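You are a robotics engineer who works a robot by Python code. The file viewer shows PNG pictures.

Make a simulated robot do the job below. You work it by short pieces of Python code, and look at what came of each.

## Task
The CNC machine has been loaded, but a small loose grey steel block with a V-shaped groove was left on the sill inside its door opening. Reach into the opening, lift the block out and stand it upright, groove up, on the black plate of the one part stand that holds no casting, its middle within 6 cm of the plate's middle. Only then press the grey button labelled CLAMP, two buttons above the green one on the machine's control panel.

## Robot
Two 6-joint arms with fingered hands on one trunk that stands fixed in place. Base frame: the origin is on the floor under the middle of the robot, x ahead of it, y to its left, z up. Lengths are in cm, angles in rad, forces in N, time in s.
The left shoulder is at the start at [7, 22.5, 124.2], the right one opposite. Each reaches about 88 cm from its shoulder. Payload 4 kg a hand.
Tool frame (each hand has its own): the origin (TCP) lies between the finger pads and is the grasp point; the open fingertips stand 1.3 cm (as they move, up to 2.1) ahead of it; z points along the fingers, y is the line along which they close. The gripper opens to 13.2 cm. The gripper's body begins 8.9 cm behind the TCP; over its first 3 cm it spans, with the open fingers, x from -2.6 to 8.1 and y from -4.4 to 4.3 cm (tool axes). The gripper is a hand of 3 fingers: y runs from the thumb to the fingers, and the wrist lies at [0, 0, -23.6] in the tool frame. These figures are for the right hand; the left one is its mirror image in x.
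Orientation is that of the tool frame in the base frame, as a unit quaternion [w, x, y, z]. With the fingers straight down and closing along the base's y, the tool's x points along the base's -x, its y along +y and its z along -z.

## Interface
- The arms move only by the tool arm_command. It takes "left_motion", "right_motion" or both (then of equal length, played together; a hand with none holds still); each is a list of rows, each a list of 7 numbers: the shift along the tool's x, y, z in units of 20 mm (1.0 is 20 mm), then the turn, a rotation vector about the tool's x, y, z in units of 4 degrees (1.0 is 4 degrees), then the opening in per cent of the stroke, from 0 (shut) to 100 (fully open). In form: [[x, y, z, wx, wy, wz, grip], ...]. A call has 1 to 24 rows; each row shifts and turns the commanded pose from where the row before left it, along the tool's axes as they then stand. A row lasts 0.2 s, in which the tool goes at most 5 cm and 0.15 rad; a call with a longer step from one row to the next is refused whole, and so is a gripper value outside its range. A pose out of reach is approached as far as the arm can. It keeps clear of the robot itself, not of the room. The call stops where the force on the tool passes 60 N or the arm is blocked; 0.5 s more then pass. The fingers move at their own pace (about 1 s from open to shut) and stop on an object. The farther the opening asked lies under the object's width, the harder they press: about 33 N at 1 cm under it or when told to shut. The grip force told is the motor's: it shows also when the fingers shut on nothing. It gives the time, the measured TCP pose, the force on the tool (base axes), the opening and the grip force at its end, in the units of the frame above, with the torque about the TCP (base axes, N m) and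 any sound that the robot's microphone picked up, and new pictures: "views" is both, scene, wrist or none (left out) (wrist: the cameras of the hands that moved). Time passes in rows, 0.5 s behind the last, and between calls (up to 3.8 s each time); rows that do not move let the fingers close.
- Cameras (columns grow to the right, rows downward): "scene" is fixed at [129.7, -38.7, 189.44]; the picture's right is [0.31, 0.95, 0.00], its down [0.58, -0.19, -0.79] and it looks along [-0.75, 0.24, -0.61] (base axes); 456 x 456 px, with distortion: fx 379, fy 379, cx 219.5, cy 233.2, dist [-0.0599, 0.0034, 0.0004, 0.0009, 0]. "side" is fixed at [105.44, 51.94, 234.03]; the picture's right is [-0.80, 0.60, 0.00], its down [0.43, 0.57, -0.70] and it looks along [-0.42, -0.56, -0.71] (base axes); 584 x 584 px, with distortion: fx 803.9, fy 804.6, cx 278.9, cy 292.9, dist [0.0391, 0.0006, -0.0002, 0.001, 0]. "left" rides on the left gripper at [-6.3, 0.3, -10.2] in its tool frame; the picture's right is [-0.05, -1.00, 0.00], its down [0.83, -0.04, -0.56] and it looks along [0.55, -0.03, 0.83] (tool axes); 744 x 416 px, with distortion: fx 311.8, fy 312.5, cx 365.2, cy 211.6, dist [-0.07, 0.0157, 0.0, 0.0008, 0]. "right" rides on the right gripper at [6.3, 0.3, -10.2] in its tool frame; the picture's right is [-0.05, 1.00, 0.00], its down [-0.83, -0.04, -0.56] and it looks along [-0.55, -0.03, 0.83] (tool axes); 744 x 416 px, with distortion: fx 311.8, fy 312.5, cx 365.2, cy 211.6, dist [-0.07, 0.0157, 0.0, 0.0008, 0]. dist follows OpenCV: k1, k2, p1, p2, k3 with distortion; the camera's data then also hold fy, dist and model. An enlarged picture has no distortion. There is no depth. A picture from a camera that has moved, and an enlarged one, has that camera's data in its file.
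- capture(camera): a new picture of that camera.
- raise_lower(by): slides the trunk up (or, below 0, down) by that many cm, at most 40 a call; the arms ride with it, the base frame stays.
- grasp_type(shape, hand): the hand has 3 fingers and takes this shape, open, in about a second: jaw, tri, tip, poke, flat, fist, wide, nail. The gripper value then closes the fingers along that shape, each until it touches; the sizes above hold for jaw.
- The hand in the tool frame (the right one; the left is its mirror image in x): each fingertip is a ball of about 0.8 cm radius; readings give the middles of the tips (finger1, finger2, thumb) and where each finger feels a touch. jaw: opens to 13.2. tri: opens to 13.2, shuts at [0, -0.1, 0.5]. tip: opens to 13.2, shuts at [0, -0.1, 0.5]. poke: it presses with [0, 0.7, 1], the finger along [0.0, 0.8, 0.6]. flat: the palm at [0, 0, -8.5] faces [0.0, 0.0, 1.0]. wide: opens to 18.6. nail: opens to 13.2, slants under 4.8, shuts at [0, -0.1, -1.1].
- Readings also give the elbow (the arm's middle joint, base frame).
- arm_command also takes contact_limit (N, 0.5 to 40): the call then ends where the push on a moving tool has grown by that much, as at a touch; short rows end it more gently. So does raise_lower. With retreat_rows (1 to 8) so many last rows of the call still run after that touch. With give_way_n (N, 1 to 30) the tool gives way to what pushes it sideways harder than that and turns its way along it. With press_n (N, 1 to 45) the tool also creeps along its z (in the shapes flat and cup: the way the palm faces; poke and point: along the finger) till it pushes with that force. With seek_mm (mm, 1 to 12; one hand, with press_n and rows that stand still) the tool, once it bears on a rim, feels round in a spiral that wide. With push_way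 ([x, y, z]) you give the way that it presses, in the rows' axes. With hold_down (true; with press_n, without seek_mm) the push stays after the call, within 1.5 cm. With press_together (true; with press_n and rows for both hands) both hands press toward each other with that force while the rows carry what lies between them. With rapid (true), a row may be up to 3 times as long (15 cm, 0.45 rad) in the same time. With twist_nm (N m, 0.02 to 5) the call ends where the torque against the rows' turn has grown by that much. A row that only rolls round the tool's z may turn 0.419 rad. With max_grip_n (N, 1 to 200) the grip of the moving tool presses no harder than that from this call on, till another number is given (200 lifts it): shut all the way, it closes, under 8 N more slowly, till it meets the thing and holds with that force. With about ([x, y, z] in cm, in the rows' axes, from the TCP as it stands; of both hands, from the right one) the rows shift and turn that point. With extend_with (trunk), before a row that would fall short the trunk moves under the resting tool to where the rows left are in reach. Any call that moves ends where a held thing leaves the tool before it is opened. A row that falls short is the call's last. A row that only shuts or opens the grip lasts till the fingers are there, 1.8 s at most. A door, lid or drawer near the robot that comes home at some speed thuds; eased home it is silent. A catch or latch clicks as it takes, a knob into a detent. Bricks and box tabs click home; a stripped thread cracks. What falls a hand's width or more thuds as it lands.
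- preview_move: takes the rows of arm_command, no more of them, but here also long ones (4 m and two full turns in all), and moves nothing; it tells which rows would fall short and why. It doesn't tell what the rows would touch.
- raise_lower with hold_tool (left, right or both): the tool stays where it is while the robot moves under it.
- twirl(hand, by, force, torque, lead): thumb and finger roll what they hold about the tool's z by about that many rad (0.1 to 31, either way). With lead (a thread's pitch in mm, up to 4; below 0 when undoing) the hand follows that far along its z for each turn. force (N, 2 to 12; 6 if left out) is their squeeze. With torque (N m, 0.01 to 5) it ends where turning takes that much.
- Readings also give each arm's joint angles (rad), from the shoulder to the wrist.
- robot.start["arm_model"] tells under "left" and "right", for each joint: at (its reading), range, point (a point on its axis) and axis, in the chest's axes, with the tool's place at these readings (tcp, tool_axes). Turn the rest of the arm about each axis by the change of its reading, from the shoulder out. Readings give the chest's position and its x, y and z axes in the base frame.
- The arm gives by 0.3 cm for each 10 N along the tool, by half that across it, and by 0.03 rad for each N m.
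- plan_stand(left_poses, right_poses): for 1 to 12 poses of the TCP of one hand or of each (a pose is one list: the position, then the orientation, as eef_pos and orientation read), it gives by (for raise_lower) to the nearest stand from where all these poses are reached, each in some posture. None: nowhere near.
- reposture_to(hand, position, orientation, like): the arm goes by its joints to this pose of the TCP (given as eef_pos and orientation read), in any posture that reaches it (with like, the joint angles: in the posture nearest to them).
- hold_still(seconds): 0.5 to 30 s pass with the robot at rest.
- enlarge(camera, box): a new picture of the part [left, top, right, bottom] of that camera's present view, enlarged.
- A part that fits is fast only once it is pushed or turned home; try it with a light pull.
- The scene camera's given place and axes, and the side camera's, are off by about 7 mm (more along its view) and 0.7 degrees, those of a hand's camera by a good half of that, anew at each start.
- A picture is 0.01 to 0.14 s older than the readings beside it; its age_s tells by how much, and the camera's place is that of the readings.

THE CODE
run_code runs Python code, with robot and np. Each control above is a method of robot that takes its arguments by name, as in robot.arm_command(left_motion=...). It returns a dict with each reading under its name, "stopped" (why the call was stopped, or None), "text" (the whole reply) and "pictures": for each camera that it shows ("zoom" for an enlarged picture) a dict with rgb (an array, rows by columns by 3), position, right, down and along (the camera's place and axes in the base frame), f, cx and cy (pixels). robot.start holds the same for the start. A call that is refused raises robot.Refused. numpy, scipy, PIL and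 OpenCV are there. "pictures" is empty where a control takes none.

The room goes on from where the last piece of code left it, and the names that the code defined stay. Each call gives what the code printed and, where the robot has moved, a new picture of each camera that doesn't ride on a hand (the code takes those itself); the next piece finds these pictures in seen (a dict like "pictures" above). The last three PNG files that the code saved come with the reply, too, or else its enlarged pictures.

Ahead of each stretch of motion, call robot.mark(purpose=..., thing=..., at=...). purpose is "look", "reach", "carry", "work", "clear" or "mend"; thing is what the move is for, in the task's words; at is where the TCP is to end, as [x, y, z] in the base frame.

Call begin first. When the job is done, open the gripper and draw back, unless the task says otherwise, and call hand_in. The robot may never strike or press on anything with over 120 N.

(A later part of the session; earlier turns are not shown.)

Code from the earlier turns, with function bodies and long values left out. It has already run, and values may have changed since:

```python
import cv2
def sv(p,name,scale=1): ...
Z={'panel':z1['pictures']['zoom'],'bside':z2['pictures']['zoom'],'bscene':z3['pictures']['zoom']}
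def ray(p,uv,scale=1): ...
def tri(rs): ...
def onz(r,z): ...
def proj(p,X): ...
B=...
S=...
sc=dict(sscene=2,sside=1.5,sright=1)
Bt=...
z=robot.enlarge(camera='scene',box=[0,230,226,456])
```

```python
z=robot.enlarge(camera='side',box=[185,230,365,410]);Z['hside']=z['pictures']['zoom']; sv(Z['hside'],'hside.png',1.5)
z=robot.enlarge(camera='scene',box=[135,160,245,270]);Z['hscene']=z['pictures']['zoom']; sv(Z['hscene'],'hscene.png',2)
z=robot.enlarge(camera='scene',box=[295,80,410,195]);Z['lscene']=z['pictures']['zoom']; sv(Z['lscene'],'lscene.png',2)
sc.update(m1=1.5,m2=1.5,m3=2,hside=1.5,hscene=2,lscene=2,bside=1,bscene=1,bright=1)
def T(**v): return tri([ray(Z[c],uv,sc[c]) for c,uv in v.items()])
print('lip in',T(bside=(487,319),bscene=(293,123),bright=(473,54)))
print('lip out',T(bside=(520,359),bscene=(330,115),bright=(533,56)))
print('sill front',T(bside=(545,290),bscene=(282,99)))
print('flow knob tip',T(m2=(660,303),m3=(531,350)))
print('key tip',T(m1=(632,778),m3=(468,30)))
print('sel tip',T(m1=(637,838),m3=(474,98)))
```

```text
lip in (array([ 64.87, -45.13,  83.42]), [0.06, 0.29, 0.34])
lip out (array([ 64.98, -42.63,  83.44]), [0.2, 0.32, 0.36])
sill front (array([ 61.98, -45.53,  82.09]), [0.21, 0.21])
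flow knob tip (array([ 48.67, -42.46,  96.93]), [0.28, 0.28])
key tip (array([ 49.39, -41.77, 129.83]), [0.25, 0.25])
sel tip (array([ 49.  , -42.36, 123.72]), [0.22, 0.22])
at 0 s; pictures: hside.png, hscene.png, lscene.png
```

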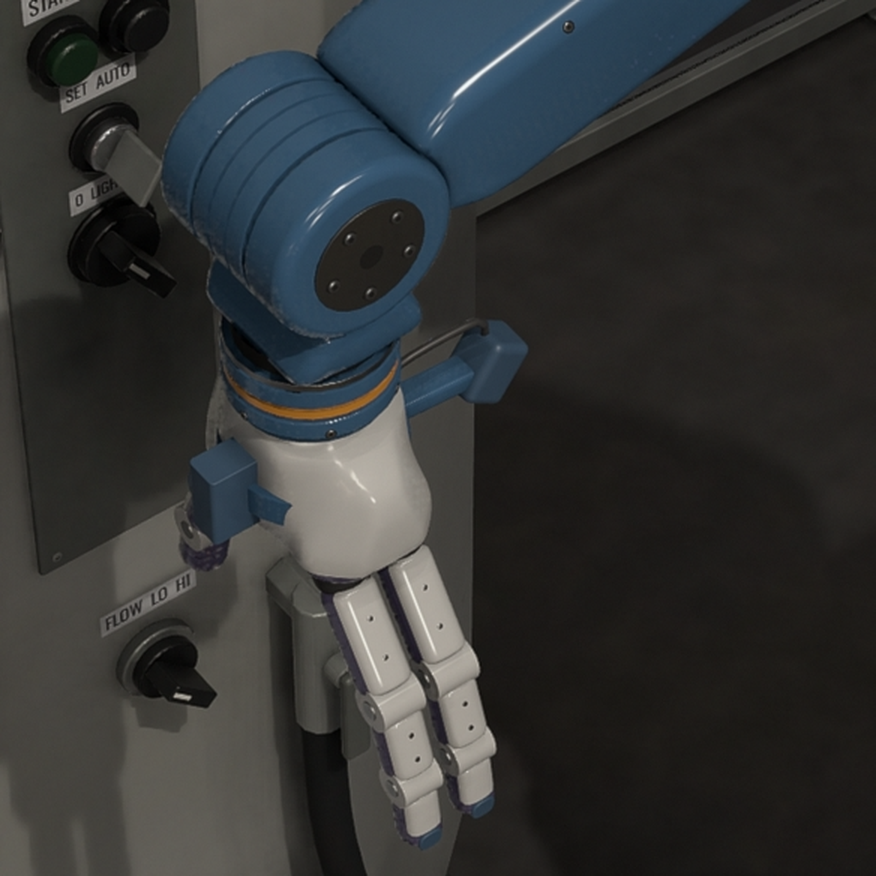

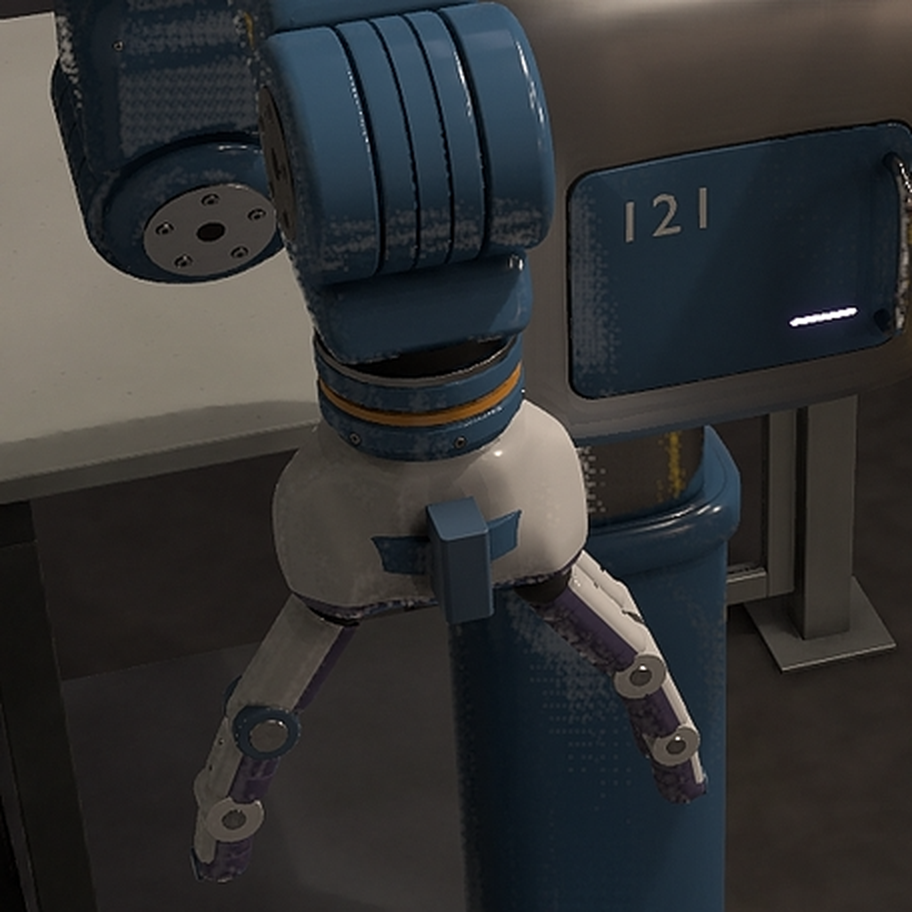

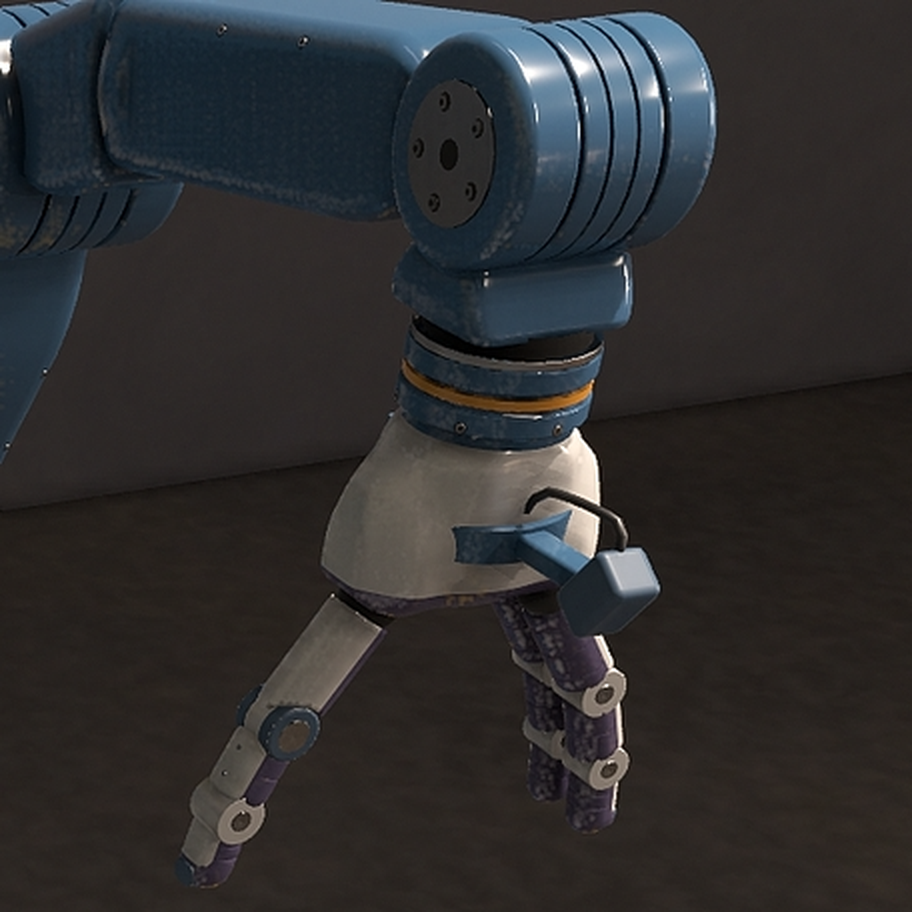

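```python
from scipy.spatial.transform import Rotation as Rot, Slerp
from scipy.optimize import least_squares
print('box',T(hside=(222,461),hscene=(455,515)), T(hside=(215,540),hscene=(472,620)))
print('wristcap',T(hside=(371,257),hscene=(553,130)))
AM=robot.start['arm_model']['right']
at=np.array(AM['at']);pts=np.array(AM['point']);axs=np.array(AM['axis']);rng=np.array(AM['range'])
def q2R(q): return Rot.from_quat([q[1],q[2],q[3],q[0]]).as_matrix()
def R2q(R):
    x,y,z,w=Rot.from_matrix(R).as_quat();return [float(w),float(x),float(y),float(z)]
Rc=Rot.from_rotvec([0,0.039,0]).as_matrix()
tcp0=np.array(AM['tcp']);TA0=np.array(AM['tool_axes']).T
C0=np.array(robot.start['right_eef_pos'])-Rc@tcp0
print('C0',C0)
def fk(q,dz=0):
    R=np.eye(3);t=np.zeros(3);P=[]
    for i in range(7):
        P.append(R@pts[i]+t)
        if i==2: continue
        Ri=Rot.from_rotvec(axs[i]/np.linalg.norm(axs[i])*(q[i]-at[i])).as_matrix()
        t=t+R@(pts[i]-Ri@pts[i]);R=R@Ri
    C=C0+np.array([0.02*dz,0,dz])
    return Rc@(R@tcp0+t)+C, Rc@R@TA0, np.array([Rc@p+C for p in P])
idx=[0,1,3,4,5,6]
def ik(p,R,q0,dz=0):
    def res(x):
        q=np.zeros(7);q[idx]=x;a,b,_=fk(q,dz)
        return np.r_[a-p,20*Rot.from_matrix(b@R.T).as_rotvec()]
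    x0=np.clip(np.array(q0)[idx],rng[idx,0]+1e-4,rng[idx,1]-1e-4)
    s=least_squares(res,x0,bounds=(rng[idx,0],rng[idx,1]))
    q=np.zeros(7);q[idx]=s.x;return q,np.linalg.norm(s.fun)
yaw=np.radians(9.4)
uW=np.array([np.cos(yaw),np.sin(yaw),0]); uL=np.array([np.sin(yaw),-np.cos(yaw),0])
Bc=np.array([71.15,-51.45,82.8])
def Rgrasp(th,s,uW=uW,uL=uL):
    z=uL*np.sin(th)+np.array([0,0,-np.cos(th)]);y=s*uW;return np.c_[np.cross(y,z),y,z]
for dz in (-10,-15,-20,-25):
  for th in (35,40,45,50):
    for s in (1,-1):
        R=Rgrasp(np.radians(th),s);p=Bc+[0,0,2.4]
        best=None
        q0=at.copy();q0[6]=0 if s==1 else -2.9
        cands=[]
        for q7 in (-2.9,-1.5,0,1.5,2.9):
            q0[6]=q7;q,e=ik(p,R,q0,dz)
            cands.append((e,q))
        e,q=min(cands,key=lambda c:c[0])
        P=fk(q,dz)[2]
        print(dz,th,s,round(e,2),q,'elbow',P[3],'wrist',P[5])
```

```text
box (array([ 58.73, -23.09, 136.76]), [0.02, 0.02]) (array([ 59.33, -22.9 , 133.34]), [0.02, 0.02])
wristcap (array([ 55.31, -19.12, 147.04]), [0.36, 0.36])
C0 [  4.77   0.06 124.12]
-10 35 1 0.0 [ 1.77  0.27  0.    0.66 -0.76 -0.95 -0.02] elbow [ 40.33 -30.97 116.73] wrist [ 68.94 -38.07 104.56]
-10 35 -1 0.9 [ 1.68  0.26  0.    0.46 -0.66 -1.05  3.  ] elbow [ 40.48 -30.86 113.78] wrist [ 70.08 -38.62 104.83]
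-10 40 1 0.0 [ 1.78  0.24  0.    0.72 -0.89 -0.93  0.11] elbow [ 40.51 -30.21 116.91] wrist [ 68.67 -36.46 103.31]
-10 40 -1 0.27 [ 1.79  0.24  0.    0.75 -0.92 -0.92 -3.  ] elbow [ 40.47 -30.22 117.38] wrist [ 68.36 -36.31 103.19]
-10 45 1 0.0 [ 1.77  0.22  0.    0.75 -1.01 -0.94  0.22] elbow [ 40.71 -29.46 116.69] wrist [ 68.42 -34.96 101.91]
-10 45 -1 0.0 [ 1.77  0.22  0.    0.75 -1.01 -0.94 -2.92] elbow [ 40.71 -29.46 116.69] wrist [ 68.43 -34.96 101.91]
-10 50 1 0.0 [ 1.75  0.2   0.    0.77 -1.12 -0.96  0.33] elbow [ 40.9  -28.73 116.15] wrist [ 68.19 -33.59 100.39]
-10 50 -1 0.0 [1.75 0.2  0.   0.77 2.02 0.96 0.33] elbow [ 40.9  -28.73 116.16] wrist [ 68.19 -33.59 100.39]
-15 35 1 0.0 [ 1.88  0.27  0.    0.72 -0.77 -1.   -0.05] elbow [ 39.7  -31.12 115.2 ] wrist [ 68.94 -38.07 104.56]
-15 35 -1 0.77 [ 1.83  0.27  0.    0.59 -0.7  -1.07  3.  ] elbow [ 40.01 -31.09 113.38] wrist [ 69.81 -38.61 104.88]
-15 40 1 0.0 [ 1.89  0.25  0.    0.78 -0.89 -0.98  0.07] elbow [ 39.84 -30.38 115.49] wrist [ 68.67 -36.46 103.31]
-15 40 -1 0.58 [ 1.92  0.25  0.    0.85 -0.95 -0.94 -3.  ] elbow [ 39.65 -30.38 116.34] wrist [ 68.04 -36.11 103.  ]
-15 45 1 0.0 [ 1.89  0.23  0.    0.82 -1.01 -0.97  0.19] elbow [ 40.03 -29.65 115.42] wrist [ 68.42 -34.96 101.91]
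-15 45 -1 0.0 [ 1.89  0.23  0.    0.82 -1.01 -0.97 -2.95] elbow [ 40.03 -29.65 115.42] wrist [ 68.43 -34.96 101.91]
-15 50 1 0.0 [ 1.87  0.2   0.    0.85 -1.12 -0.99  0.3 ] elbow [ 40.26 -28.93 115.05] wrist [ 68.19 -33.59 100.39]
-15 50 -1 0.0 [ 1.87  0.2   0.    0.85 -1.12 -0.99 -2.85] elbow [ 40.27 -28.93 115.05] wrist [ 68.2  -33.59 100.39]
-20 35 1 0.0 [ 1.97  0.27  0.    0.73 -0.76 -1.06 -0.1 ] elbow [ 38.94 -31.14 112.85] wrist [ 68.94 -38.07 104.56]
-20 35 -1 0.38 [ 1.95  0.27  0.    0.67 -0.73 -1.09  3.  ] elbow [ 39.16 -31.14 112.07] wrist [ 69.34 -38.34 104.75]
-20 40 1 0.0 [ 1.98  0.25  0.    0.8  -0.88 -1.03  0.02] elbow [ 39.   -30.44 113.3 ] wrist [ 68.67 -36.46 103.31]
-20 40 -1 1.11 [ 2.03  0.25  0.    0.92 -0.97 -0.97 -3.  ] elbow [ 38.51 -30.42 114.77] wrist [ 67.51 -35.78 102.65]
-20 45 1 0.0 [ 1.99  0.23  0.    0.85 -1.   -1.02  0.13] elbow [ 39.15 -29.73 113.41] wrist [ 68.42 -34.96 101.91]
-20 45 -1 0.1 [ 1.99  0.23  0.    0.86 -1.01 -1.02 -3.  ] elbow [ 39.11 -29.73 113.53] wrist [ 68.32 -34.91 101.86]
-20 50 1 0.0 [ 1.98  0.21  0.    0.89 -1.11 -1.03  0.24] elbow [ 39.36 -29.03 113.22] wrist [ 68.19 -33.59 100.39]
-20 50 -1 0.0 [ 1.98  0.21  0.    0.89 -1.11 -1.03 -2.91] elbow [ 39.36 -29.03 113.22] wrist [ 68.2  -33.59 100.39]
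-25 35 1 0.0 [ 2.03  0.27  0.    0.69 -0.74 -1.15 -0.16] elbow [ 38.27 -31.03 109.69] wrist [ 68.94 -38.07 104.56]
-25 35 -1 0.0 [ 2.03  0.27  0.    0.69 -0.74 -1.15  2.98] elbow [ 38.27 -31.03 109.69] wrist [ 68.94 -38.08 104.56]
-25 40 1 0.0 [ 2.06  0.25  0.    0.77 -0.86 -1.11 -0.05] elbow [ 38.19 -30.36 110.4 ] wrist [ 68.67 -36.46 103.31]
-25 40 -1 0.78 [ 2.    0.25  0.    0.66 -0.8  -1.16  3.  ] elbow [ 38.75 -30.34 108.84] wrist [ 69.53 -36.95 103.73]
-25 45 1 0.0 [ 2.06  0.23  0.    0.84 -0.97 -1.08  0.05] elbow [ 38.24 -29.69 110.73] wrist [ 68.42 -34.96 101.91]
-25 45 -1 0.81 [ 2.1   0.23  0.    0.92 -1.03 -1.04 -3.  ] elbow [ 37.82 -29.69 111.73] wrist [ 67.59 -34.52 101.39]
-25 50 1 0.0 [ 2.06  0.21  0.    0.89 -1.08 -1.08  0.16] elbow [ 38.38 -29.03 110.75] wrist [ 68.19 -33.59 100.39]
-25 50 -1 0.0 [ 2.06  0.21  0.    0.89 -1.08 -1.08 -2.98] elbow [ 38.39 -29.03 110.74] wrist [ 68.2  -33.59 100.39]
at 0 s; pictures: none, as the robot has not moved
```

```python
last=robot.start
def pose(r=None):
    r=r or last
    return np.array(r['right_eef_pos'],float),q2R(r['right_orientation'])
def mkrows(p0,R0,poses,grips):
    rows=[];p,R=p0,R0
    if np.isscalar(grips): grips=[grips]*len(poses)
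    for (pn,Rn),g in zip(poses,grips):
        d=R.T@(pn-p);w=Rot.from_matrix(R.T@Rn).as_rotvec()
        rows.append([float(a) for a in (*(d/2),*(w/np.radians(4)),g)]);p,R=pn,Rn
    return rows
def bez(P,t):
    P=[np.array(a,float) for a in P]
    while len(P)>1: P=[a*(1-t)+b*t for a,b in zip(P[:-1],P[1:])]
    return P[0]
def ease(n,ramp=0.25):
    t=(np.arange(n)+0.5)/n;v=np.minimum(1,np.minimum(t,1-t)/ramp);return np.cumsum(v)/v.sum()
def slerp(R0,R1,t): return R0@Rot.from_rotvec(Rot.from_matrix(R0.T@R1).as_rotvec()*t).as_matrix()
def curve(P,R0,R1,n,rot=(0,1),ramp=0.25):
    ts=np.linspace(0,1,400);X=np.array([bez(P,t) for t in ts]);s=np.r_[0,np.cumsum(np.linalg.norm(np.diff(X,axis=0),axis=1))];s/=s[-1]
    out=[]
    for e in ease(n,ramp):
        out.append((bez(P,np.interp(e,s,ts)),slerp(R0,R1,np.clip((e-rot[0])/(rot[1]-rot[0]),0,1))))
    return out
def steps(rows):
    a=np.array(rows);return np.linalg.norm(a[:,:3],axis=1).max()*2,np.linalg.norm(a[:,3:6],axis=1).max()*np.radians(4)
BOX={'pillar':([25,-75,0],[62.5,-45.7,220]),'sill':([62,-55.3,0],[200,-45.3,82.8]),'lip':([62,-45.3,0],[200,-42.5,83.5]),
'knobs':([47,-46,94],[51,-42.3,99]),'keys':([47,-46,121],[51.5,-41.5,132]),'estop':([46,-46,161],[53,-40.7,168]),'gun':([33,-46,60],[41,-40,100]),
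'plate':([45,-31.5,60],[59.6,0.7,69.9]),'tallV':([44.8,-30.5,69],[51.3,-27.5,85.2]),'pin':([56.6,-24.1,69],[58.8,-22,81.3]),'lowV':([47.5,-7.8,69],[55,-2,75.5]),'tray':([33,-42,60],[75,5,69.5])}
def spheres(p,R,q,dz,op=8,block=None):
    P=fk(q,dz)[2];S=[]
    for t in np.linspace(0,1,8): S.append(('fore',P[3]*(1-t)+P[5]*t,5.5-1.0*t))
    for t in np.linspace(0,1,6): S.append(('upper',P[1]*(1-t)+P[3]*t,6))
    S.append(('wrist',P[5],5.6))
    h=op/2+0.8
    for nm,c,r in [('neck',(0,0,-17),4),('palm',(0,1.8,-11.5),3),('palm',(0,-1.8,-11.5),3),('cam',(6.6,0.3,-10.6),2),('box',(-4.8,0,-11.5),1.9),
        ('tip',(1.2,h,0.5),0.8),('tip',(-1.2,h,0.5),0.8),('tip',(0,-h,0.5),0.8),('kn',(1.2,min(h+0.4,6.5),-4.3),1.2),('kn',(-1.2,min(h+0.4,6.5),-4.3),1.2),('kn',(0,-min(h+0.4,6.5),-4.3),1.3)]:
        S.append((nm,p+R@np.array(c,float),r))
    if block is not None:
        for c in block: S.append(('block',p+R@c,0))
    return S
def check(poses,q0,dz,ops=8,block=None,verbose=True):
    q=np.array(q0);res={}
    if np.isscalar(ops): ops=[ops]*len(poses)
    Q=[]
    for i,((p,R),op) in enumerate(zip(poses,ops)):
        q,e=ik(p,R,q,dz);Q.append(q)
        if e>0.1: print('row',i,'ik err',e)
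        for nm,c,r in spheres(p,R,q,dz,op,block):
            for b,(lo,hi) in BOX.items():
                d=np.linalg.norm(np.maximum(0,np.maximum(np.array(lo)-c,c-np.array(hi))))-r
                if d<res.get(b,(99,))[0]: res[b]=(round(float(d),1),nm,i)
    Q=np.array(Q)
    print({k:v for k,v in res.items() if v[0]<8});print('q end',Q[-1],'min',Q.min(0),'max',Q.max(0),'max step',np.abs(np.diff(Q,axis=0)).max())
    return Q[-1]
TH=np.radians(42);DZ=-12
Rg=Rgrasp(TH,1);pg=Bc+[0,0,2.35]
ppre=pg-12*Rg[:,2]
p0,R0=pose();p0=p0+[-0.2,0,DZ]
path1=curve([p0,ppre-11*Rg[:,2],ppre],R0,Rg,16,rot=(0,0.95),ramp=0.2)
print(steps(mkrows(p0,R0,path1,60)))
q=check(path1,at,DZ,np.linspace(13,8,16))
q=check(curve([ppre,pg],Rg,Rg,6),q,DZ,8)
Rz=lambda a:Rot.from_rotvec([0,0,np.radians(a)]).as_matrix()
Rp=Rz(80.6)@Rg;pp=np.array([52.3,-14.9,69.9+2.35])
blk=[Rg.T@(a*2.28*uW+b*3.65*uL+np.array([0,0,c])) for a in(-1,1) for b in(-1,1) for c in(-2.35,4.45)]
path3=curve([pg,pg+[0,0,10],pg+[-2,18,12],[56,-14,98],pp+[0,0,20],pp+[0,0,3]],Rg,Rp,24,rot=(0.25,0.85))
print(steps(mkrows(pg,Rg,path3,0)))
q=check(path3+[(pp,Rp)],q,DZ,4.6,blk)
print(robot.plan_stand(right_poses=[list(pg)+R2q(Rg),list(pp)+R2q(Rp)])['text'])
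```

```text
(np.float64(2.509929700299293), np.float64(0.127894445635708))
{'pillar': (2.0, 'tip', 14)}
q end [ 2.11  0.11  0.    1.05 -0.92 -1.04  0.23] min [ 2.11  0.    0.    1.05 -0.92 -1.29 -1.55] max [ 2.8   0.11  0.    1.49 -0.01 -0.94  0.24] max step 0.16726651281593868
{'pillar': (1.1, 'kn', 2), 'sill': (0.4, 'tip', 5), 'lip': (3.1, 'kn', 5), 'keys': (7.3, 'fore', 3)}
q end [ 1.82  0.24  0.    0.76 -0.94 -0.95  0.14] min [ 1.82  0.12  0.    0.76 -0.96 -1.03  0.14] max [ 2.09  0.24  0.    1.04 -0.93 -0.95  0.23] max step 0.08278191649617694
(np.float64(3.328970373799566), np.float64(0.13025327565809577))
row 13 ik err 0.9668023063537869
row 14 ik err 2.159840138646587
row 15 ik err 4.127045457438761
row 16 ik err 5.984928334880596
row 17 ik err 6.953755743279474
row 18 ik err 6.567384766256555
row 19 ik err 5.716422143019786
row 20 ik err 4.9486255805454675
row 21 ik err 4.366312164560814
row 22 ik err 4.007686327643327
row 23 ik err 3.8868963059758315
row 24 ik err 2.5619461657048728
{'pillar': (2.8, 'kn', 4), 'sill': (0.3, 'block', 0), 'lip': (2.1, 'block', 1), 'keys': (6.4, 'fore', 3), 'plate': (0.0, 'block', 24), 'tallV': (7.7, 'kn', 18), 'pin': (4.6, 'tip', 18), 'lowV': (2.4, 'kn', 24), 'tray': (0.4, 'block', 24)}
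q end [ 1.94 -0.4   0.    2.09 -2.86 -0.92  1.77] min [ 1.83 -0.4   0.    0.77 -2.86 -1.02  0.14] max [ 2.67  0.24  0.    2.21 -0.94 -0.13  1.99] max step 1.3550051073110514
by: None
at 0 s; pictures: scene, side
```

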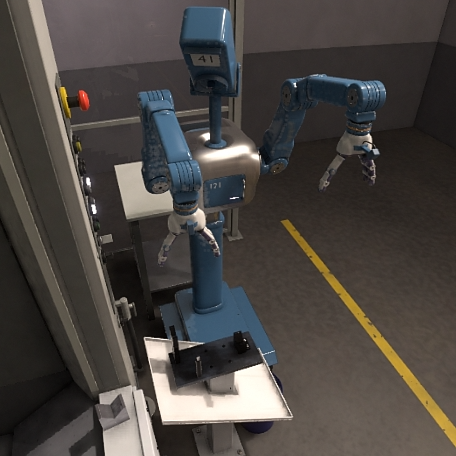

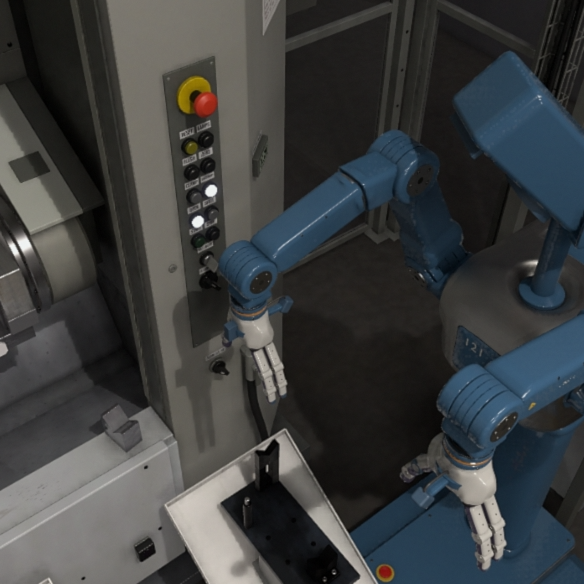

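```python
print('lowV corners',[onz(ray(Z['sside'],uv,1.5),75.3) for uv in [(627,642),(668,691),(523,714),(562,772)]])
print('lowV corners r',[onz(ray(Z['sright'],uv,1),75.3) for uv in [(577,14),(632,12),(568,135),(619,133)]])
for DZ in (-13,-16,-19):
  for phi in (45,35):
    print('---',DZ,phi)
    q,e=ik(pg,Rg,[1.9,.24,0,.8,-.94,-.95,.14],DZ)
    Rp=Rz(phi-99.4)@Rg;pp=np.array([53.0,-15.3,69.9+2.35])
    path3=curve([pg,pg+[0,0,9],pg+[0,14,9],[62,-20,92],pp+[1,0,14],pp+[0,0,3]],Rg,Rp,24,rot=(0.25,0.85))
    print(steps(mkrows(pg,Rg,path3,0)))
    q=check(path3+[(pp,Rp)],q,DZ,4.6,blk)
print(robot.plan_stand(right_poses=[list(pg)+R2q(Rg),list(pp)+R2q(Rz(45-99.4)@Rg)])['text'])
# button poses
Bt0=np.array([51.05,-44.1,145.3])
for DZ in (-16,-5):
  for name,z,y in [('z=-y, y=+x',[0,-1,0],[1,0,0]),('z=-y,y=-z',[0,-1,0],[0,0,-1]),('z=-y,y=+z',[0,-1,0],[0,0,1]),('yaw37',[0.6,-0.8,0],[-0.8,-0.6,0]),('down37',[0,-0.8,-0.6],[0,-0.6,0.8]),('up37',[0,-0.8,0.6],[0,-0.6,-0.8])]:
    z=np.array(z,float);y=np.array(y,float);R=np.c_[np.cross(y,z),y,z]
    c=[ik(Bt0-R@[0,0.7,1],R,[2.6,0,0,1,-1.5,-1.3,q7],DZ) for q7 in(-2,0,2)]
    q,e=min(c,key=lambda a:a[1]);print(DZ,name,round(e,2),q)
```

```text
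lowV corners [array([48.01, -6.69, 75.3 ]), array([48.04, -3.88, 75.3 ]), array([53.68, -6.81, 75.3 ]), array([53.98, -3.78, 75.3 ])]
lowV corners r [array([48.16, -7.46, 75.3 ]), array([48.22, -4.42, 75.3 ]), array([54.08, -7.31, 75.3 ]), array([54.13, -4.3 , 75.3 ])]
--- -13 45
(np.float64(2.9460484345189983), np.float64(0.08791288084119621))
{'pillar': (2.8, 'palm', 0), 'sill': (0.2, 'block', 0), 'lip': (2.1, 'block', 1), 'keys': (6.7, 'fore', 3), 'plate': (0.0, 'block', 24), 'tallV': (6.1, 'block', 14), 'pin': (1.7, 'block', 16), 'lowV': (1.7, 'kn', 24), 'tray': (0.4, 'block', 24)}
q end [ 1.61 -0.32  0.    0.75 -0.3  -1.52  1.23] min [ 1.61 -0.34  0.    0.75 -0.95 -1.62  0.13] max [ 2.1   0.24  0.    1.08 -0.25 -0.96  1.23] max step 0.10153852554371201
--- -13 35
(np.float64(2.9460484345189983), np.float64(0.10407333687818054))
{'pillar': (2.8, 'palm', 0), 'sill': (0.2, 'block', 0), 'lip': (2.1, 'block', 1), 'keys': (6.7, 'fore', 3), 'plate': (0.0, 'block', 24), 'tallV': (6.2, 'block', 14), 'pin': (1.8, 'block', 16), 'lowV': (1.7, 'kn', 24), 'tray': (0.4, 'block', 24)}
q end [ 1.55 -0.27  0.    0.62 -0.23 -1.62  1.31] min [ 1.55 -0.29  0.    0.62 -0.95 -1.72  0.13] max [ 2.1   0.24  0.    1.07 -0.19 -0.96  1.31] max step 0.12165277748596459
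--- -16 45
(np.float64(2.9460484345189983), np.float64(0.08791288084119621))
{'pillar': (2.8, 'palm', 0), 'sill': (0.2, 'block', 0), 'lip': (2.1, 'block', 1), 'keys': (7.1, 'fore', 3), 'plate': (0.0, 'block', 24), 'tallV': (6.1, 'block', 14), 'pin': (1.7, 'block', 16), 'lowV': (1.7, 'kn', 24), 'tray': (0.4, 'block', 24)}
q end [ 1.71 -0.34  0.    0.84 -0.27 -1.52  1.21] min [ 1.71 -0.35  0.    0.81 -0.94 -1.65  0.1 ] max [ 2.15  0.24  0.    1.07 -0.22 -0.99  1.21] max step 0.09518660154455194
--- -16 35
(np.float64(2.9460484345189983), np.float64(0.10407333687818054))
{'pillar': (2.8, 'palm', 0), 'sill': (0.2, 'block', 0), 'lip': (2.1, 'block', 1), 'keys': (7.1, 'fore', 3), 'plate': (0.0, 'block', 24), 'tallV': (6.2, 'block', 14), 'pin': (1.8, 'block', 16), 'lowV': (1.7, 'kn', 24), 'tray': (0.4, 'block', 24)}
q end [ 1.66 -0.28  0.    0.73 -0.2  -1.6   1.3 ] min [ 1.66 -0.29  0.    0.73 -0.94 -1.75  0.1 ] max [ 2.15  0.24  0.    1.06 -0.17 -0.99  1.3 ] max step 0.11103880082366979
--- -19 45
(np.float64(2.9460484345189983), np.float64(0.08791288084119621))
{'pillar': (2.8, 'palm', 0), 'sill': (0.2, 'block', 0), 'lip': (2.1, 'block', 1), 'keys': (7.8, 'fore', 3), 'plate': (0.0, 'block', 24), 'tallV': (6.1, 'block', 14), 'pin': (1.7, 'block', 16), 'lowV': (1.7, 'kn', 24), 'tray': (0.4, 'block', 24)}
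q end [ 1.8  -0.35  0.    0.91 -0.24 -1.53  1.19] min [ 1.8  -0.36  0.    0.82 -0.93 -1.68  0.06] max [ 2.19  0.24  0.    1.06 -0.2  -1.02  1.19] max step 0.09767392699319055
--- -19 35
(np.float64(2.9460484345189983), np.float64(0.10407333687818054))
{'pillar': (2.8, 'palm', 0), 'sill': (0.2, 'block', 0), 'lip': (2.1, 'block', 1), 'keys': (7.8, 'fore', 3), 'plate': (0.0, 'block', 24), 'tallV': (6.2, 'block', 14), 'pin': (1.8, 'block', 16), 'lowV': (1.7, 'kn', 24), 'tray': (0.4, 'block', 24)}
q end [ 1.75 -0.29  0.    0.81 -0.18 -1.61  1.29] min [ 1.75 -0.3   0.    0.74 -0.93 -1.79  0.06] max [ 2.19  0.24  0.    1.05 -0.15 -1.02  1.29] max step 0.11437680346193846
by: None
-16 z=-y, y=+x 0.0 [ 2.94 -0.07  0.    1.23 -1.51 -1.59 -0.11]
-16 z=-y,y=-z 0.0 [ 2.91 -0.06  0.    1.17 -1.51 -1.6  -1.72]
-16 z=-y,y=+z 0.0 [ 2.92 -0.07  0.    1.23 -1.51 -1.59  1.47]
-16 yaw37 8.42 [ 2.97 -0.03  0.    1.11 -1.31 -1.28  2.8 ]
-16 down37 1.46 [ 2.57  0.02  0.    0.19 -1.1  -1.95  0.88]
-16 up37 0.0 [ 2.91  0.05  0.    1.65 -2.23 -1.77 -1.31]
-5 z=-y, y=+x 0.0 [ 2.96 -0.09  0.    1.6  -1.48 -1.57  0.24]
-5 z=-y,y=-z 0.0 [ 2.94 -0.08  0.    1.56 -1.49 -1.57 -1.36]
-5 z=-y,y=+z 0.0 [ 2.93 -0.09  0.    1.59 -1.48 -1.57  1.82]
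-5 yaw37 8.86 [ 2.97 -0.06  0.    1.76 -1.75 -1.3  -2.68]
-5 down37 0.0 [ 2.89  0.03  0.    1.07 -0.97 -1.7   1.38]
-5 up37 0.0 [ 2.78  0.06  0.    1.84 -2.17 -1.96 -1.03]
at 0 s; pictures: scene, side
```

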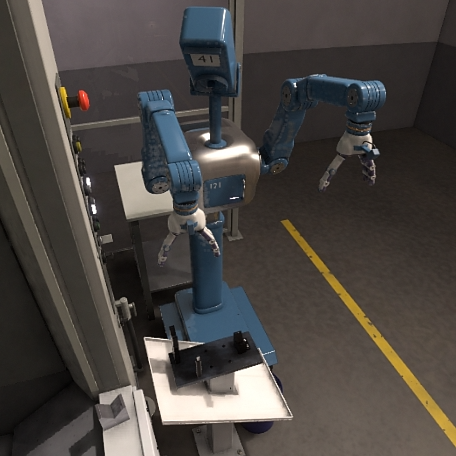

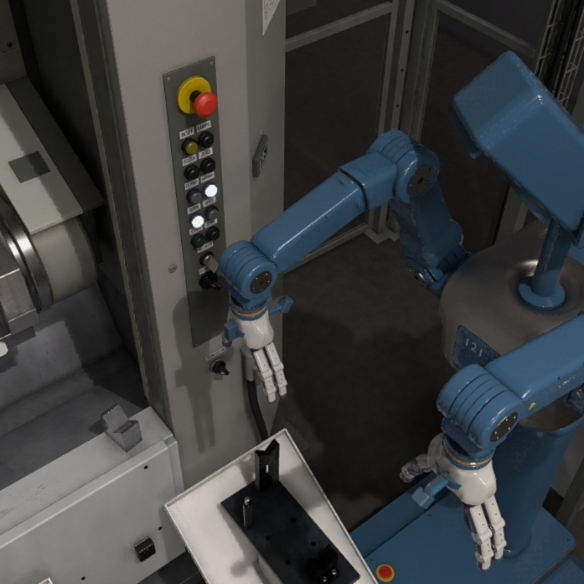

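```python
def PS(*poses): 
    r=robot.plan_stand(right_poses=[[float(a) for a in p]+R2q(R) for p,R in poses]);return r['text']
print('pre',PS((ppre,Rg)));print('grasp',PS((pg,Rg)))
for th in (35,42,50,55): print(th,PS((pg,Rgrasp(np.radians(th),1))),PS((pg,Rgrasp(np.radians(th),-1))))
for phi in (0,20,35,45,55,65,160,170,180,200): print(phi,PS((pp,Rz(phi-99.4)@Rg)))
p0,R0=pose()
r=robot.preview_move(right_motion=mkrows(p0,R0,[(ppre,Rg),(pg,Rg)],60));print(r['text'])
r=robot.preview_move(right_motion=mkrows(p0,R0,[(pp,Rz(45-99.4)@Rg)],60));print(r['text'])
```

```text
pre by: -10.0
grasp by: None
35 by: None by: None
42 by: None by: None
50 by: None by: None
55 by: None by: None
0 by: None
20 by: None
35 by: None
45 by: -30.0
55 by: None
65 by: None
160 by: 0.0
170 by: 0.0
180 by: 0.0
200 by: 0.0
right hand would fall short: row 2 (row 2: the arm is stretched; short by 4.8 cm and 0.0 rad; the last pose is in reach with the trunk moved by -10.0 cm; with extend_with the robot looks for a place from which the rows are in reach)
right fingertips at the last pose, as now bent (base frame): [[78.4, -49.7, 84.1], [78.7, -51.5, 85.7], [63.8, -53.0, 84.9]]
right hand would fall short: row 1 (row 1: the arm would meet the robot's body; short by 36.3 cm and 1.658 rad; the last pose is in reach with the trunk moved by -15.0 cm; with extend_with the robot looks for a place from which the rows are in reach)
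right fingertips at the last pose, as now bent (base frame): [[58.7, -20.2, 71.1], [57.4, -21.5, 72.7], [47.5, -10.3, 71.9]]
at 0 s; pictures: scene, side
```

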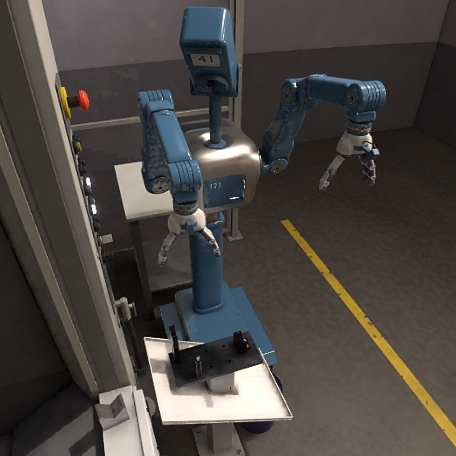

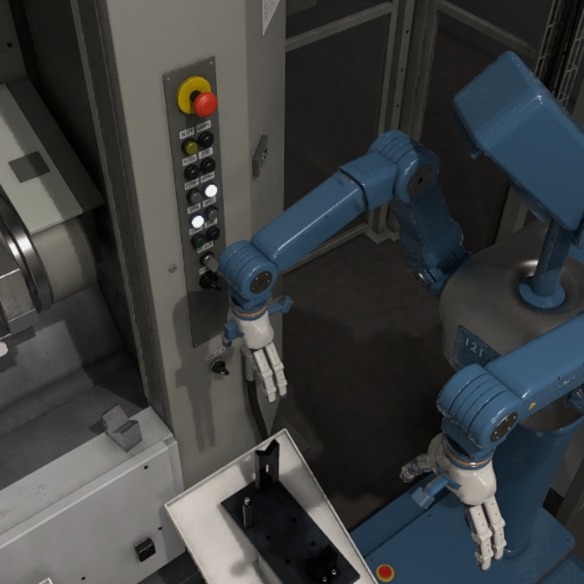

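```python
def PV(poses,g=60,show=True):
    p0,R0=pose()
    t=robot.preview_move(right_motion=mkrows(p0,R0,poses,g))['text'].split('\nright fingertips')[0]
    return t
for dz in (10,15,20,25):
    u=np.array([0,0,dz])
    for ex in (0,1,2,3):
        print(dz,ex,PV([(ppre+u,Rg),(pg+u+[ex,0,0],Rg)])[:130])
for dz in (15,20,25):
    u=np.array([0,0,dz])
    for phi in (35,45,55):
        Rp=Rz(phi-99.4)@Rg
        print(dz,phi,PV([(np.array([62,-25,92])+u,Rz(-15)@Rg),(pp+u+[0,0,14],Rp),(pp+u,Rp)])[:230])
```

```text
10 0 every row is in reach
10 1 right hand would fall short: row 2 (row 2: the arm is stretched; short by 0.8 cm and 0.0 rad; the last pose is in reach with the t
10 2 right hand would fall short: row 2 (row 2: the arm is stretched; short by 2.7 cm and 0.0 rad; no clear posture reaches the last po
10 3 right hand would fall short: row 2 (row 2: the arm is stretched; short by 4.0 cm and 0.0 rad; no clear posture reaches the last po
15 0 every row is in reach
15 1 every row is in reach
15 2 right hand would fall short: row 2 (row 2: the arm is stretched; short by 1.4 cm and 0.0 rad; no clear posture reaches the last po
15 3 right hand would fall short: row 2 (row 2: the arm is stretched; short by 3.3 cm and 0.0 rad; no clear posture reaches the last po
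20 0 every row is in reach
20 1 every row is in reach
20 2 right hand would fall short: row 2 (row 2: the arm is stretched; short by 0.7 cm and 0.0 rad; no clear posture reaches the last po
20 3 right hand would fall short: row 2 (row 2: the arm is stretched; short by 2.9 cm and 0.0 rad; no clear posture reaches the last po
25 0 every row is in reach
25 1 every row is in reach
25 2 right hand would fall short: row 2 (row 2: the arm is stretched; short by 1.0 cm and 0.0 rad; no clear posture reaches the last po
25 3 right hand would fall short: row 2 (row 2: the arm is stretched; short by 3.5 cm and 0.0 rad; no clear posture reaches the last po
15 35 right hand would fall short: row 1, 2, 3 (row 1: the arm would meet the robot's body; short by 6.0 cm and 0.576 rad; another posture of the arm reaches the last pose; with extend_with the robot looks for a place from which the row
15 45 right hand would fall short: row 1, 2, 3 (row 1: the arm would meet the robot's body; short by 6.0 cm and 0.576 rad; another posture of the arm reaches the last pose; with extend_with the robot looks for a place from which the row
15 55 right hand would fall short: row 1, 2, 3 (row 1: the arm would meet the robot's body; short by 6.0 cm and 0.576 rad; another posture of the arm reaches the last pose; with extend_with the robot looks for a place from which the row
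20 35 right hand would fall short: row 1, 2, 3 (row 1: the arm would meet the robot's body; short by 3.9 cm and 0.489 rad; another posture of the arm reaches the last pose; with extend_with the robot looks for a place from which the row
20 45 right hand would fall short: row 1, 2, 3 (row 1: the arm would meet the robot's body; short by 3.9 cm and 0.489 rad; another posture of the arm reaches the last pose; with extend_with the robot looks for a place from which the row
20 55 right hand would fall short: row 1, 2, 3 (row 1: the arm would meet the robot's body; short by 3.9 cm and 0.489 rad; the last pose is in reach with the trunk moved by 5.0 cm; with extend_with the robot looks for a place from which
25 35 right hand would fall short: row 1, 2, 3 (row 1: the arm would meet the robot's body; short by 2.1 cm and 0.367 rad; another posture of the arm reaches the last pose; with extend_with the robot looks for a place from which the row
25 45 right hand would fall short: row 1, 2, 3 (row 1: the arm would meet the robot's body; short by 2.1 cm and 0.367 rad; another posture of the arm reaches the last pose; with extend_with the robot looks for a place from which the row
25 55 right hand would fall short: row 1, 2, 3 (row 1: the arm would meet the robot's body; short by 2.1 cm and 0.367 rad; no clear posture reaches the last pose from here; it does with the tool turned by [0.227, 0.0, -0.122] rad about
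at 0 s; pictures: scene, side
```

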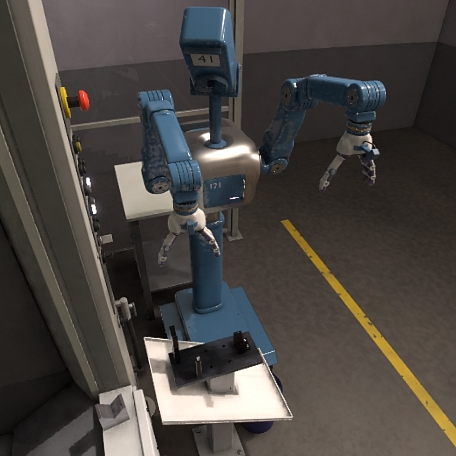

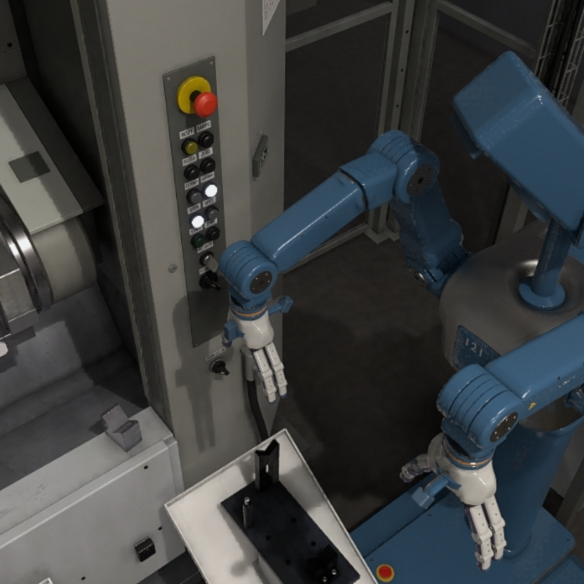

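```python
for dz in (12,16,20,25):
    u=np.array([0,0,dz])
    for phi in (25,35,45):
        Rp=Rz(phi-99.4)@Rg
        path3=curve([pg,pg+[0,0,9],pg+[0,14,9],[62,-20,92],pp+[1,0,14],pp+[0,0,0]],Rg,Rp,14,rot=(0.25,0.85),ramp=0.01)
        ps=[(ppre+u,Rg),(pg+u,Rg)]+[(p+u,R) for p,R in path3]
        print(dz,phi,PV(ps)[:330])
q=np.array([1.9,.24,0,.8,-.94,-.95,.14])
for i,(p,R) in enumerate(path3):
    q,e=ik(p,R,q,-16);print(i+3,p,q,fk(q,-16)[2][5])
```

```text
12 25 right hand would fall short: row 11, 12, 13, 14, 15, 16 (row 11: the arm is stretched; short by 2.0 cm and 0.07 rad; the last pose is in reach with the trunk moved by -5.0 cm; with extend_with the robot looks for a place from which the rows are in reach)
12 35 right hand would fall short: row 16 (row 16: the arm is stretched; short by 3.0 cm and 0.0 rad; the last pose is in reach with the trunk moved by -5.0 cm; with extend_with the robot looks for a place from which the rows are in reach)
12 45 every row is in reach
16 25 right hand would fall short: row 16 (row 16: the arm is stretched; short by 0.8 cm and 0.0 rad; another posture of the arm reaches the last pose; with extend_with the robot looks for a place from which the rows are in reach)
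16 35 every row is in reach
16 45 every row is in reach
20 25 every row is in reach
20 35 every row is in reach
20 45 every row is in reach
25 25 right hand would fall short: row 10, 11, 12, 13 (row 10: joint 5 at its end (1 is at the shoulder); short by 0.7 cm and 0.035 rad; another posture of the arm reaches the last pose; with extend_with the robot looks for a place from which the rows are in reach)
25 35 every row is in reach
25 45 every row is in reach
3 [ 71.07 -50.17  88.8 ] [ 2.    0.22  0.    0.86 -0.94 -1.02  0.1 ] [ 68.49 -34.57 106.36]
4 [ 70.6  -46.94  90.95] [ 2.08  0.17  0.    0.95 -0.93 -1.05  0.15] [ 68.02 -31.33 108.52]
5 [ 69.77 -43.2   91.91] [ 2.14  0.1   0.    1.05 -0.91 -1.06  0.21] [ 67.19 -27.59 109.47]
6 [ 68.67 -39.42  92.21] [ 2.16  0.03  0.    1.08 -0.85 -1.12  0.28] [ 66.97 -23.69 109.78]
7 [ 67.34 -35.7   92.08] [ 2.14 -0.05  0.    1.05 -0.76 -1.23  0.37] [ 67.43 -19.88 109.65]
8 [ 65.81 -32.08  91.61] [ 2.11 -0.12  0.    1.01 -0.68 -1.33  0.47] [ 67.68 -16.38 109.17]
9 [ 64.1  -28.61  90.8 ] [ 2.08 -0.18  0.    0.97 -0.6  -1.42  0.57] [ 67.73 -13.22 108.36]
10 [ 62.23 -25.33  89.63] [ 2.05 -0.23  0.    0.94 -0.52 -1.5   0.68] [ 67.57 -10.44 107.2 ]
11 [ 60.23 -22.31  88.04] [ 2.02 -0.27  0.    0.93 -0.44 -1.56  0.79] [ 67.22  -8.12 105.6 ]
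12 [ 58.19 -19.68  85.93] [ 1.99 -0.3   0.    0.92 -0.36 -1.6   0.91] [ 66.73  -6.37 103.49]
13 [ 56.25 -17.58  83.2 ] [ 1.94 -0.32  0.    0.91 -0.29 -1.61  1.04] [ 66.24  -5.32 100.76]
14 [ 54.63 -16.19  79.88] [ 1.87 -0.33  0.    0.89 -0.24 -1.6   1.14] [65.82 -5.   97.45]
15 [ 53.54 -15.48  76.16] [ 1.81 -0.34  0.    0.9  -0.24 -1.55  1.18] [64.72 -4.3  93.72]
16 [ 53.   -15.3   72.25] [ 1.71 -0.34  0.    0.84 -0.27 -1.52  1.21] [64.19 -4.11 89.81]
at 0 s; pictures: scene, side
```

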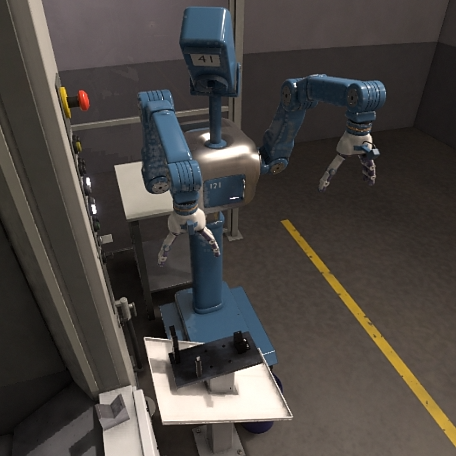

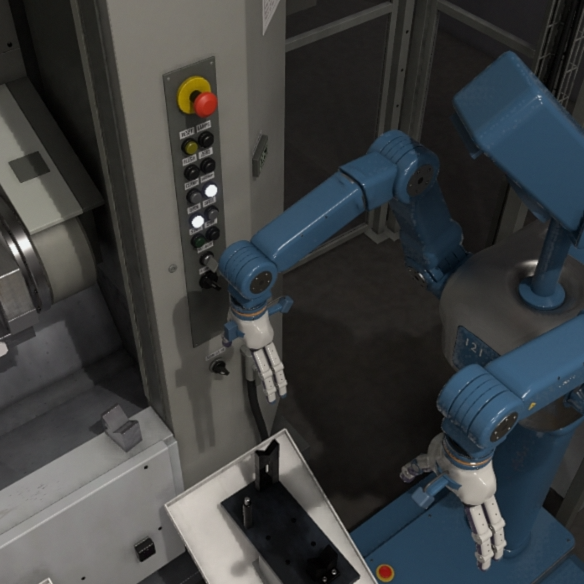

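```python
DZ=-17
ppre=pg-12*Rg[:,2]+0.8*uW
robot.mark(purpose='reach',thing='grey steel V-block on the sill',at=[float(a) for a in ppre])
last=robot.raise_lower(by=DZ);print(last['text'])
p0,R0=pose()
print('model',fk(last['right_joint angles'],DZ)[0])
path1=curve([p0,ppre-10*Rg[:,2]+[0.5,0,-1],ppre],R0,Rg,16,rot=(0,0.95),ramp=0.2)
g1=np.r_[np.linspace(96,58,9),[58]*7]
rows1=mkrows(p0,R0,path1,g1);print(steps(rows1))
q=check(path1,last['right_joint angles'],DZ,g1*0.132)
print(robot.preview_move(right_motion=rows1+mkrows(ppre,Rg,[(pg,Rg)],58))['text'])
print(robot.preview_move(right_motion=rows1+mkrows(ppre,Rg,[(pg+[0.8,0,0],Rg)],58))['text'])
```

```text
time_s: 2.7
left_eef_pos: [54.77, 22.39, 120.95]
left_orientation: [-0.002, 0.001, 1.0, 0.0]
left_contact_force: [0.1, -0.4, 0.0]
left_ft_torque: [0.01, 0.03, -0.01]
left_opening: 13.17
left_gripper_force: 0.0
left_shape: jaw
left_fingertips: [[-1.2, 7.39, 0.5], [1.22, 7.35, 0.43], [0.06, -7.52, 0.37]]
left_joint angles: [2.765, 0.0, 0.0, 0.988, 0.0, -1.761, 1.571]
left_elbow: [21.66, 22.17, 136.35]
right_eef_pos: [54.7, -22.41, 107.01]
right_orientation: [-0.002, 0.001, 1.0, 0.0]
right_contact_force: [0.2, -0.1, -0.2]
right_ft_torque: [-0.02, -0.01, -0.03]
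right_opening: 13.23
right_gripper_force: 0.0
right_shape: jaw
right_fingertips: [[1.18, 7.41, 0.48], [-1.2, 7.43, 0.55], [-0.04, -7.53, 0.32]]
right_joint angles: [2.796, 0.0, 0.0, 1.475, 0.0, -1.304, -1.571]
right_elbow: [20.94, -22.85, 136.65]
trunk travel left (down, up): [-60.5, 23.5]
chest position: [2.0, 0.02, 107.36]
chest axes: [[0.9998, 0.0, -0.0187], [0.0, 1.0, 0.0], [0.0187, 0.0, 0.9998]]
model [ 54.71 -22.44 106.93]
(np.float64(2.3370304063832483), np.float64(0.127894445635708))
{'pillar': (3.0, 'tip', 15)}
q end [ 2.15  0.1   0.    0.97 -0.87 -1.12  0.13] min [ 2.15  0.    0.    0.97 -0.87 -1.3  -1.55] max [ 2.79  0.1   0.    1.47 -0.01 -1.02  0.13] max step 0.15321009987762269
every row is in reach
right fingertips at the last pose, as now bent (base frame): [[78.3, -49.7, 84.1], [78.6, -51.5, 85.7], [63.8, -53.0, 84.9]]
every row is in reach
right fingertips at the last pose, as now bent (base frame): [[79.1, -49.7, 84.1], [79.4, -51.5, 85.7], [64.6, -53.0, 84.9]]
at 3 s; pictures: scene, side
```

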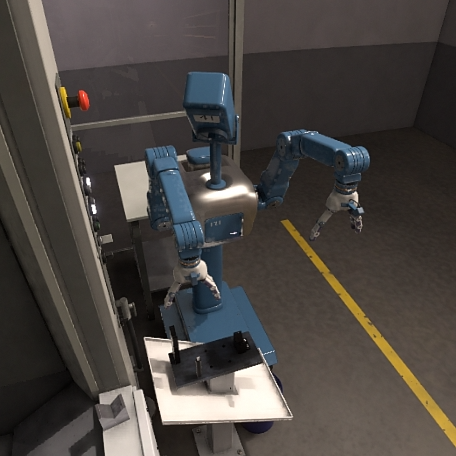

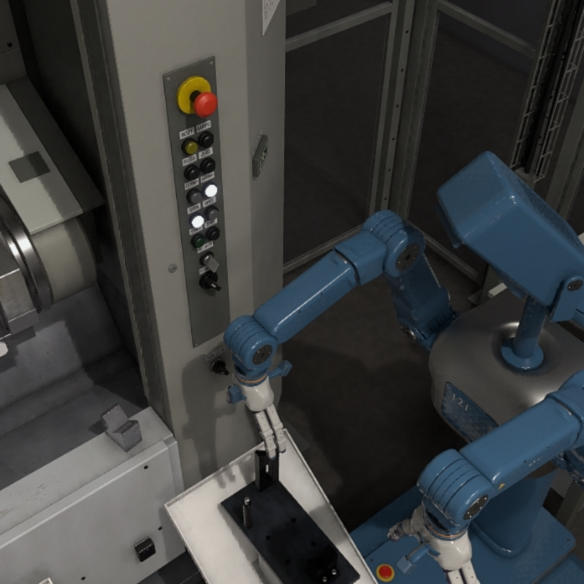

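```python
robot.mark(purpose='reach',thing='grey steel V-block on the sill',at=[float(a) for a in ppre])
last=robot.arm_command(right_motion=rows1,views='wrist');print(last['text'])
W1=last['pictures']['right'];sv(W1,'w1.png',1.5)
p,R=pose();print(p-ppre,Rot.from_matrix(R@Rg.T).as_rotvec())
```

```text
time_s: 6.8
left_eef_pos: [54.95, 22.57, 120.95]
left_orientation: [-0.002, 0.001, 1.0, 0.0]
left_contact_force: [-0.7, 0.1, 0.1]
left_ft_torque: [-0.02, 0.01, 0.0]
left_opening: 13.17
left_gripper_force: 0.1
left_shape: jaw
left_fingertips: [[-1.2, 7.39, 0.5], [1.22, 7.35, 0.43], [0.06, -7.52, 0.37]]
left_joint angles: [2.765, 0.0, 0.0, 0.99, 0.0, -1.759, 1.571]
left_elbow: [21.56, 22.47, 136.35]
right_eef_pos: [70.46, -43.48, 94.17]
right_orientation: [0.274, 0.604, 0.711, -0.231]
right_contact_force: [-0.3, 0.4, -1.0]
right_ft_torque: [-0.01, 0.02, -0.01]
right_opening: 7.63
right_gripper_force: 0.0
right_shape: jaw
right_fingertips: [[1.12, 4.61, 0.51], [-1.22, 4.6, 0.5], [-0.02, -4.68, 0.37]]
right_joint angles: [2.157, 0.103, 0.0, 0.983, -0.874, -1.114, 0.134]
right_elbow: [35.45, -25.99, 122.73]
right joints allow a turn about the tool's z of: [2.793, -2.967]
trunk travel left (down, up): [-60.5, 23.5]
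chest position: [2.05, 0.02, 107.36]
chest axes: [[0.9998, 0.0, -0.0192], [0.0, 1.0, 0.0], [0.0192, 0.0, 0.9998]]
[-0.17 -0.08  0.1 ] [-0. -0. -0.]
at 7 s; pictures: scene, side, w1.png
```

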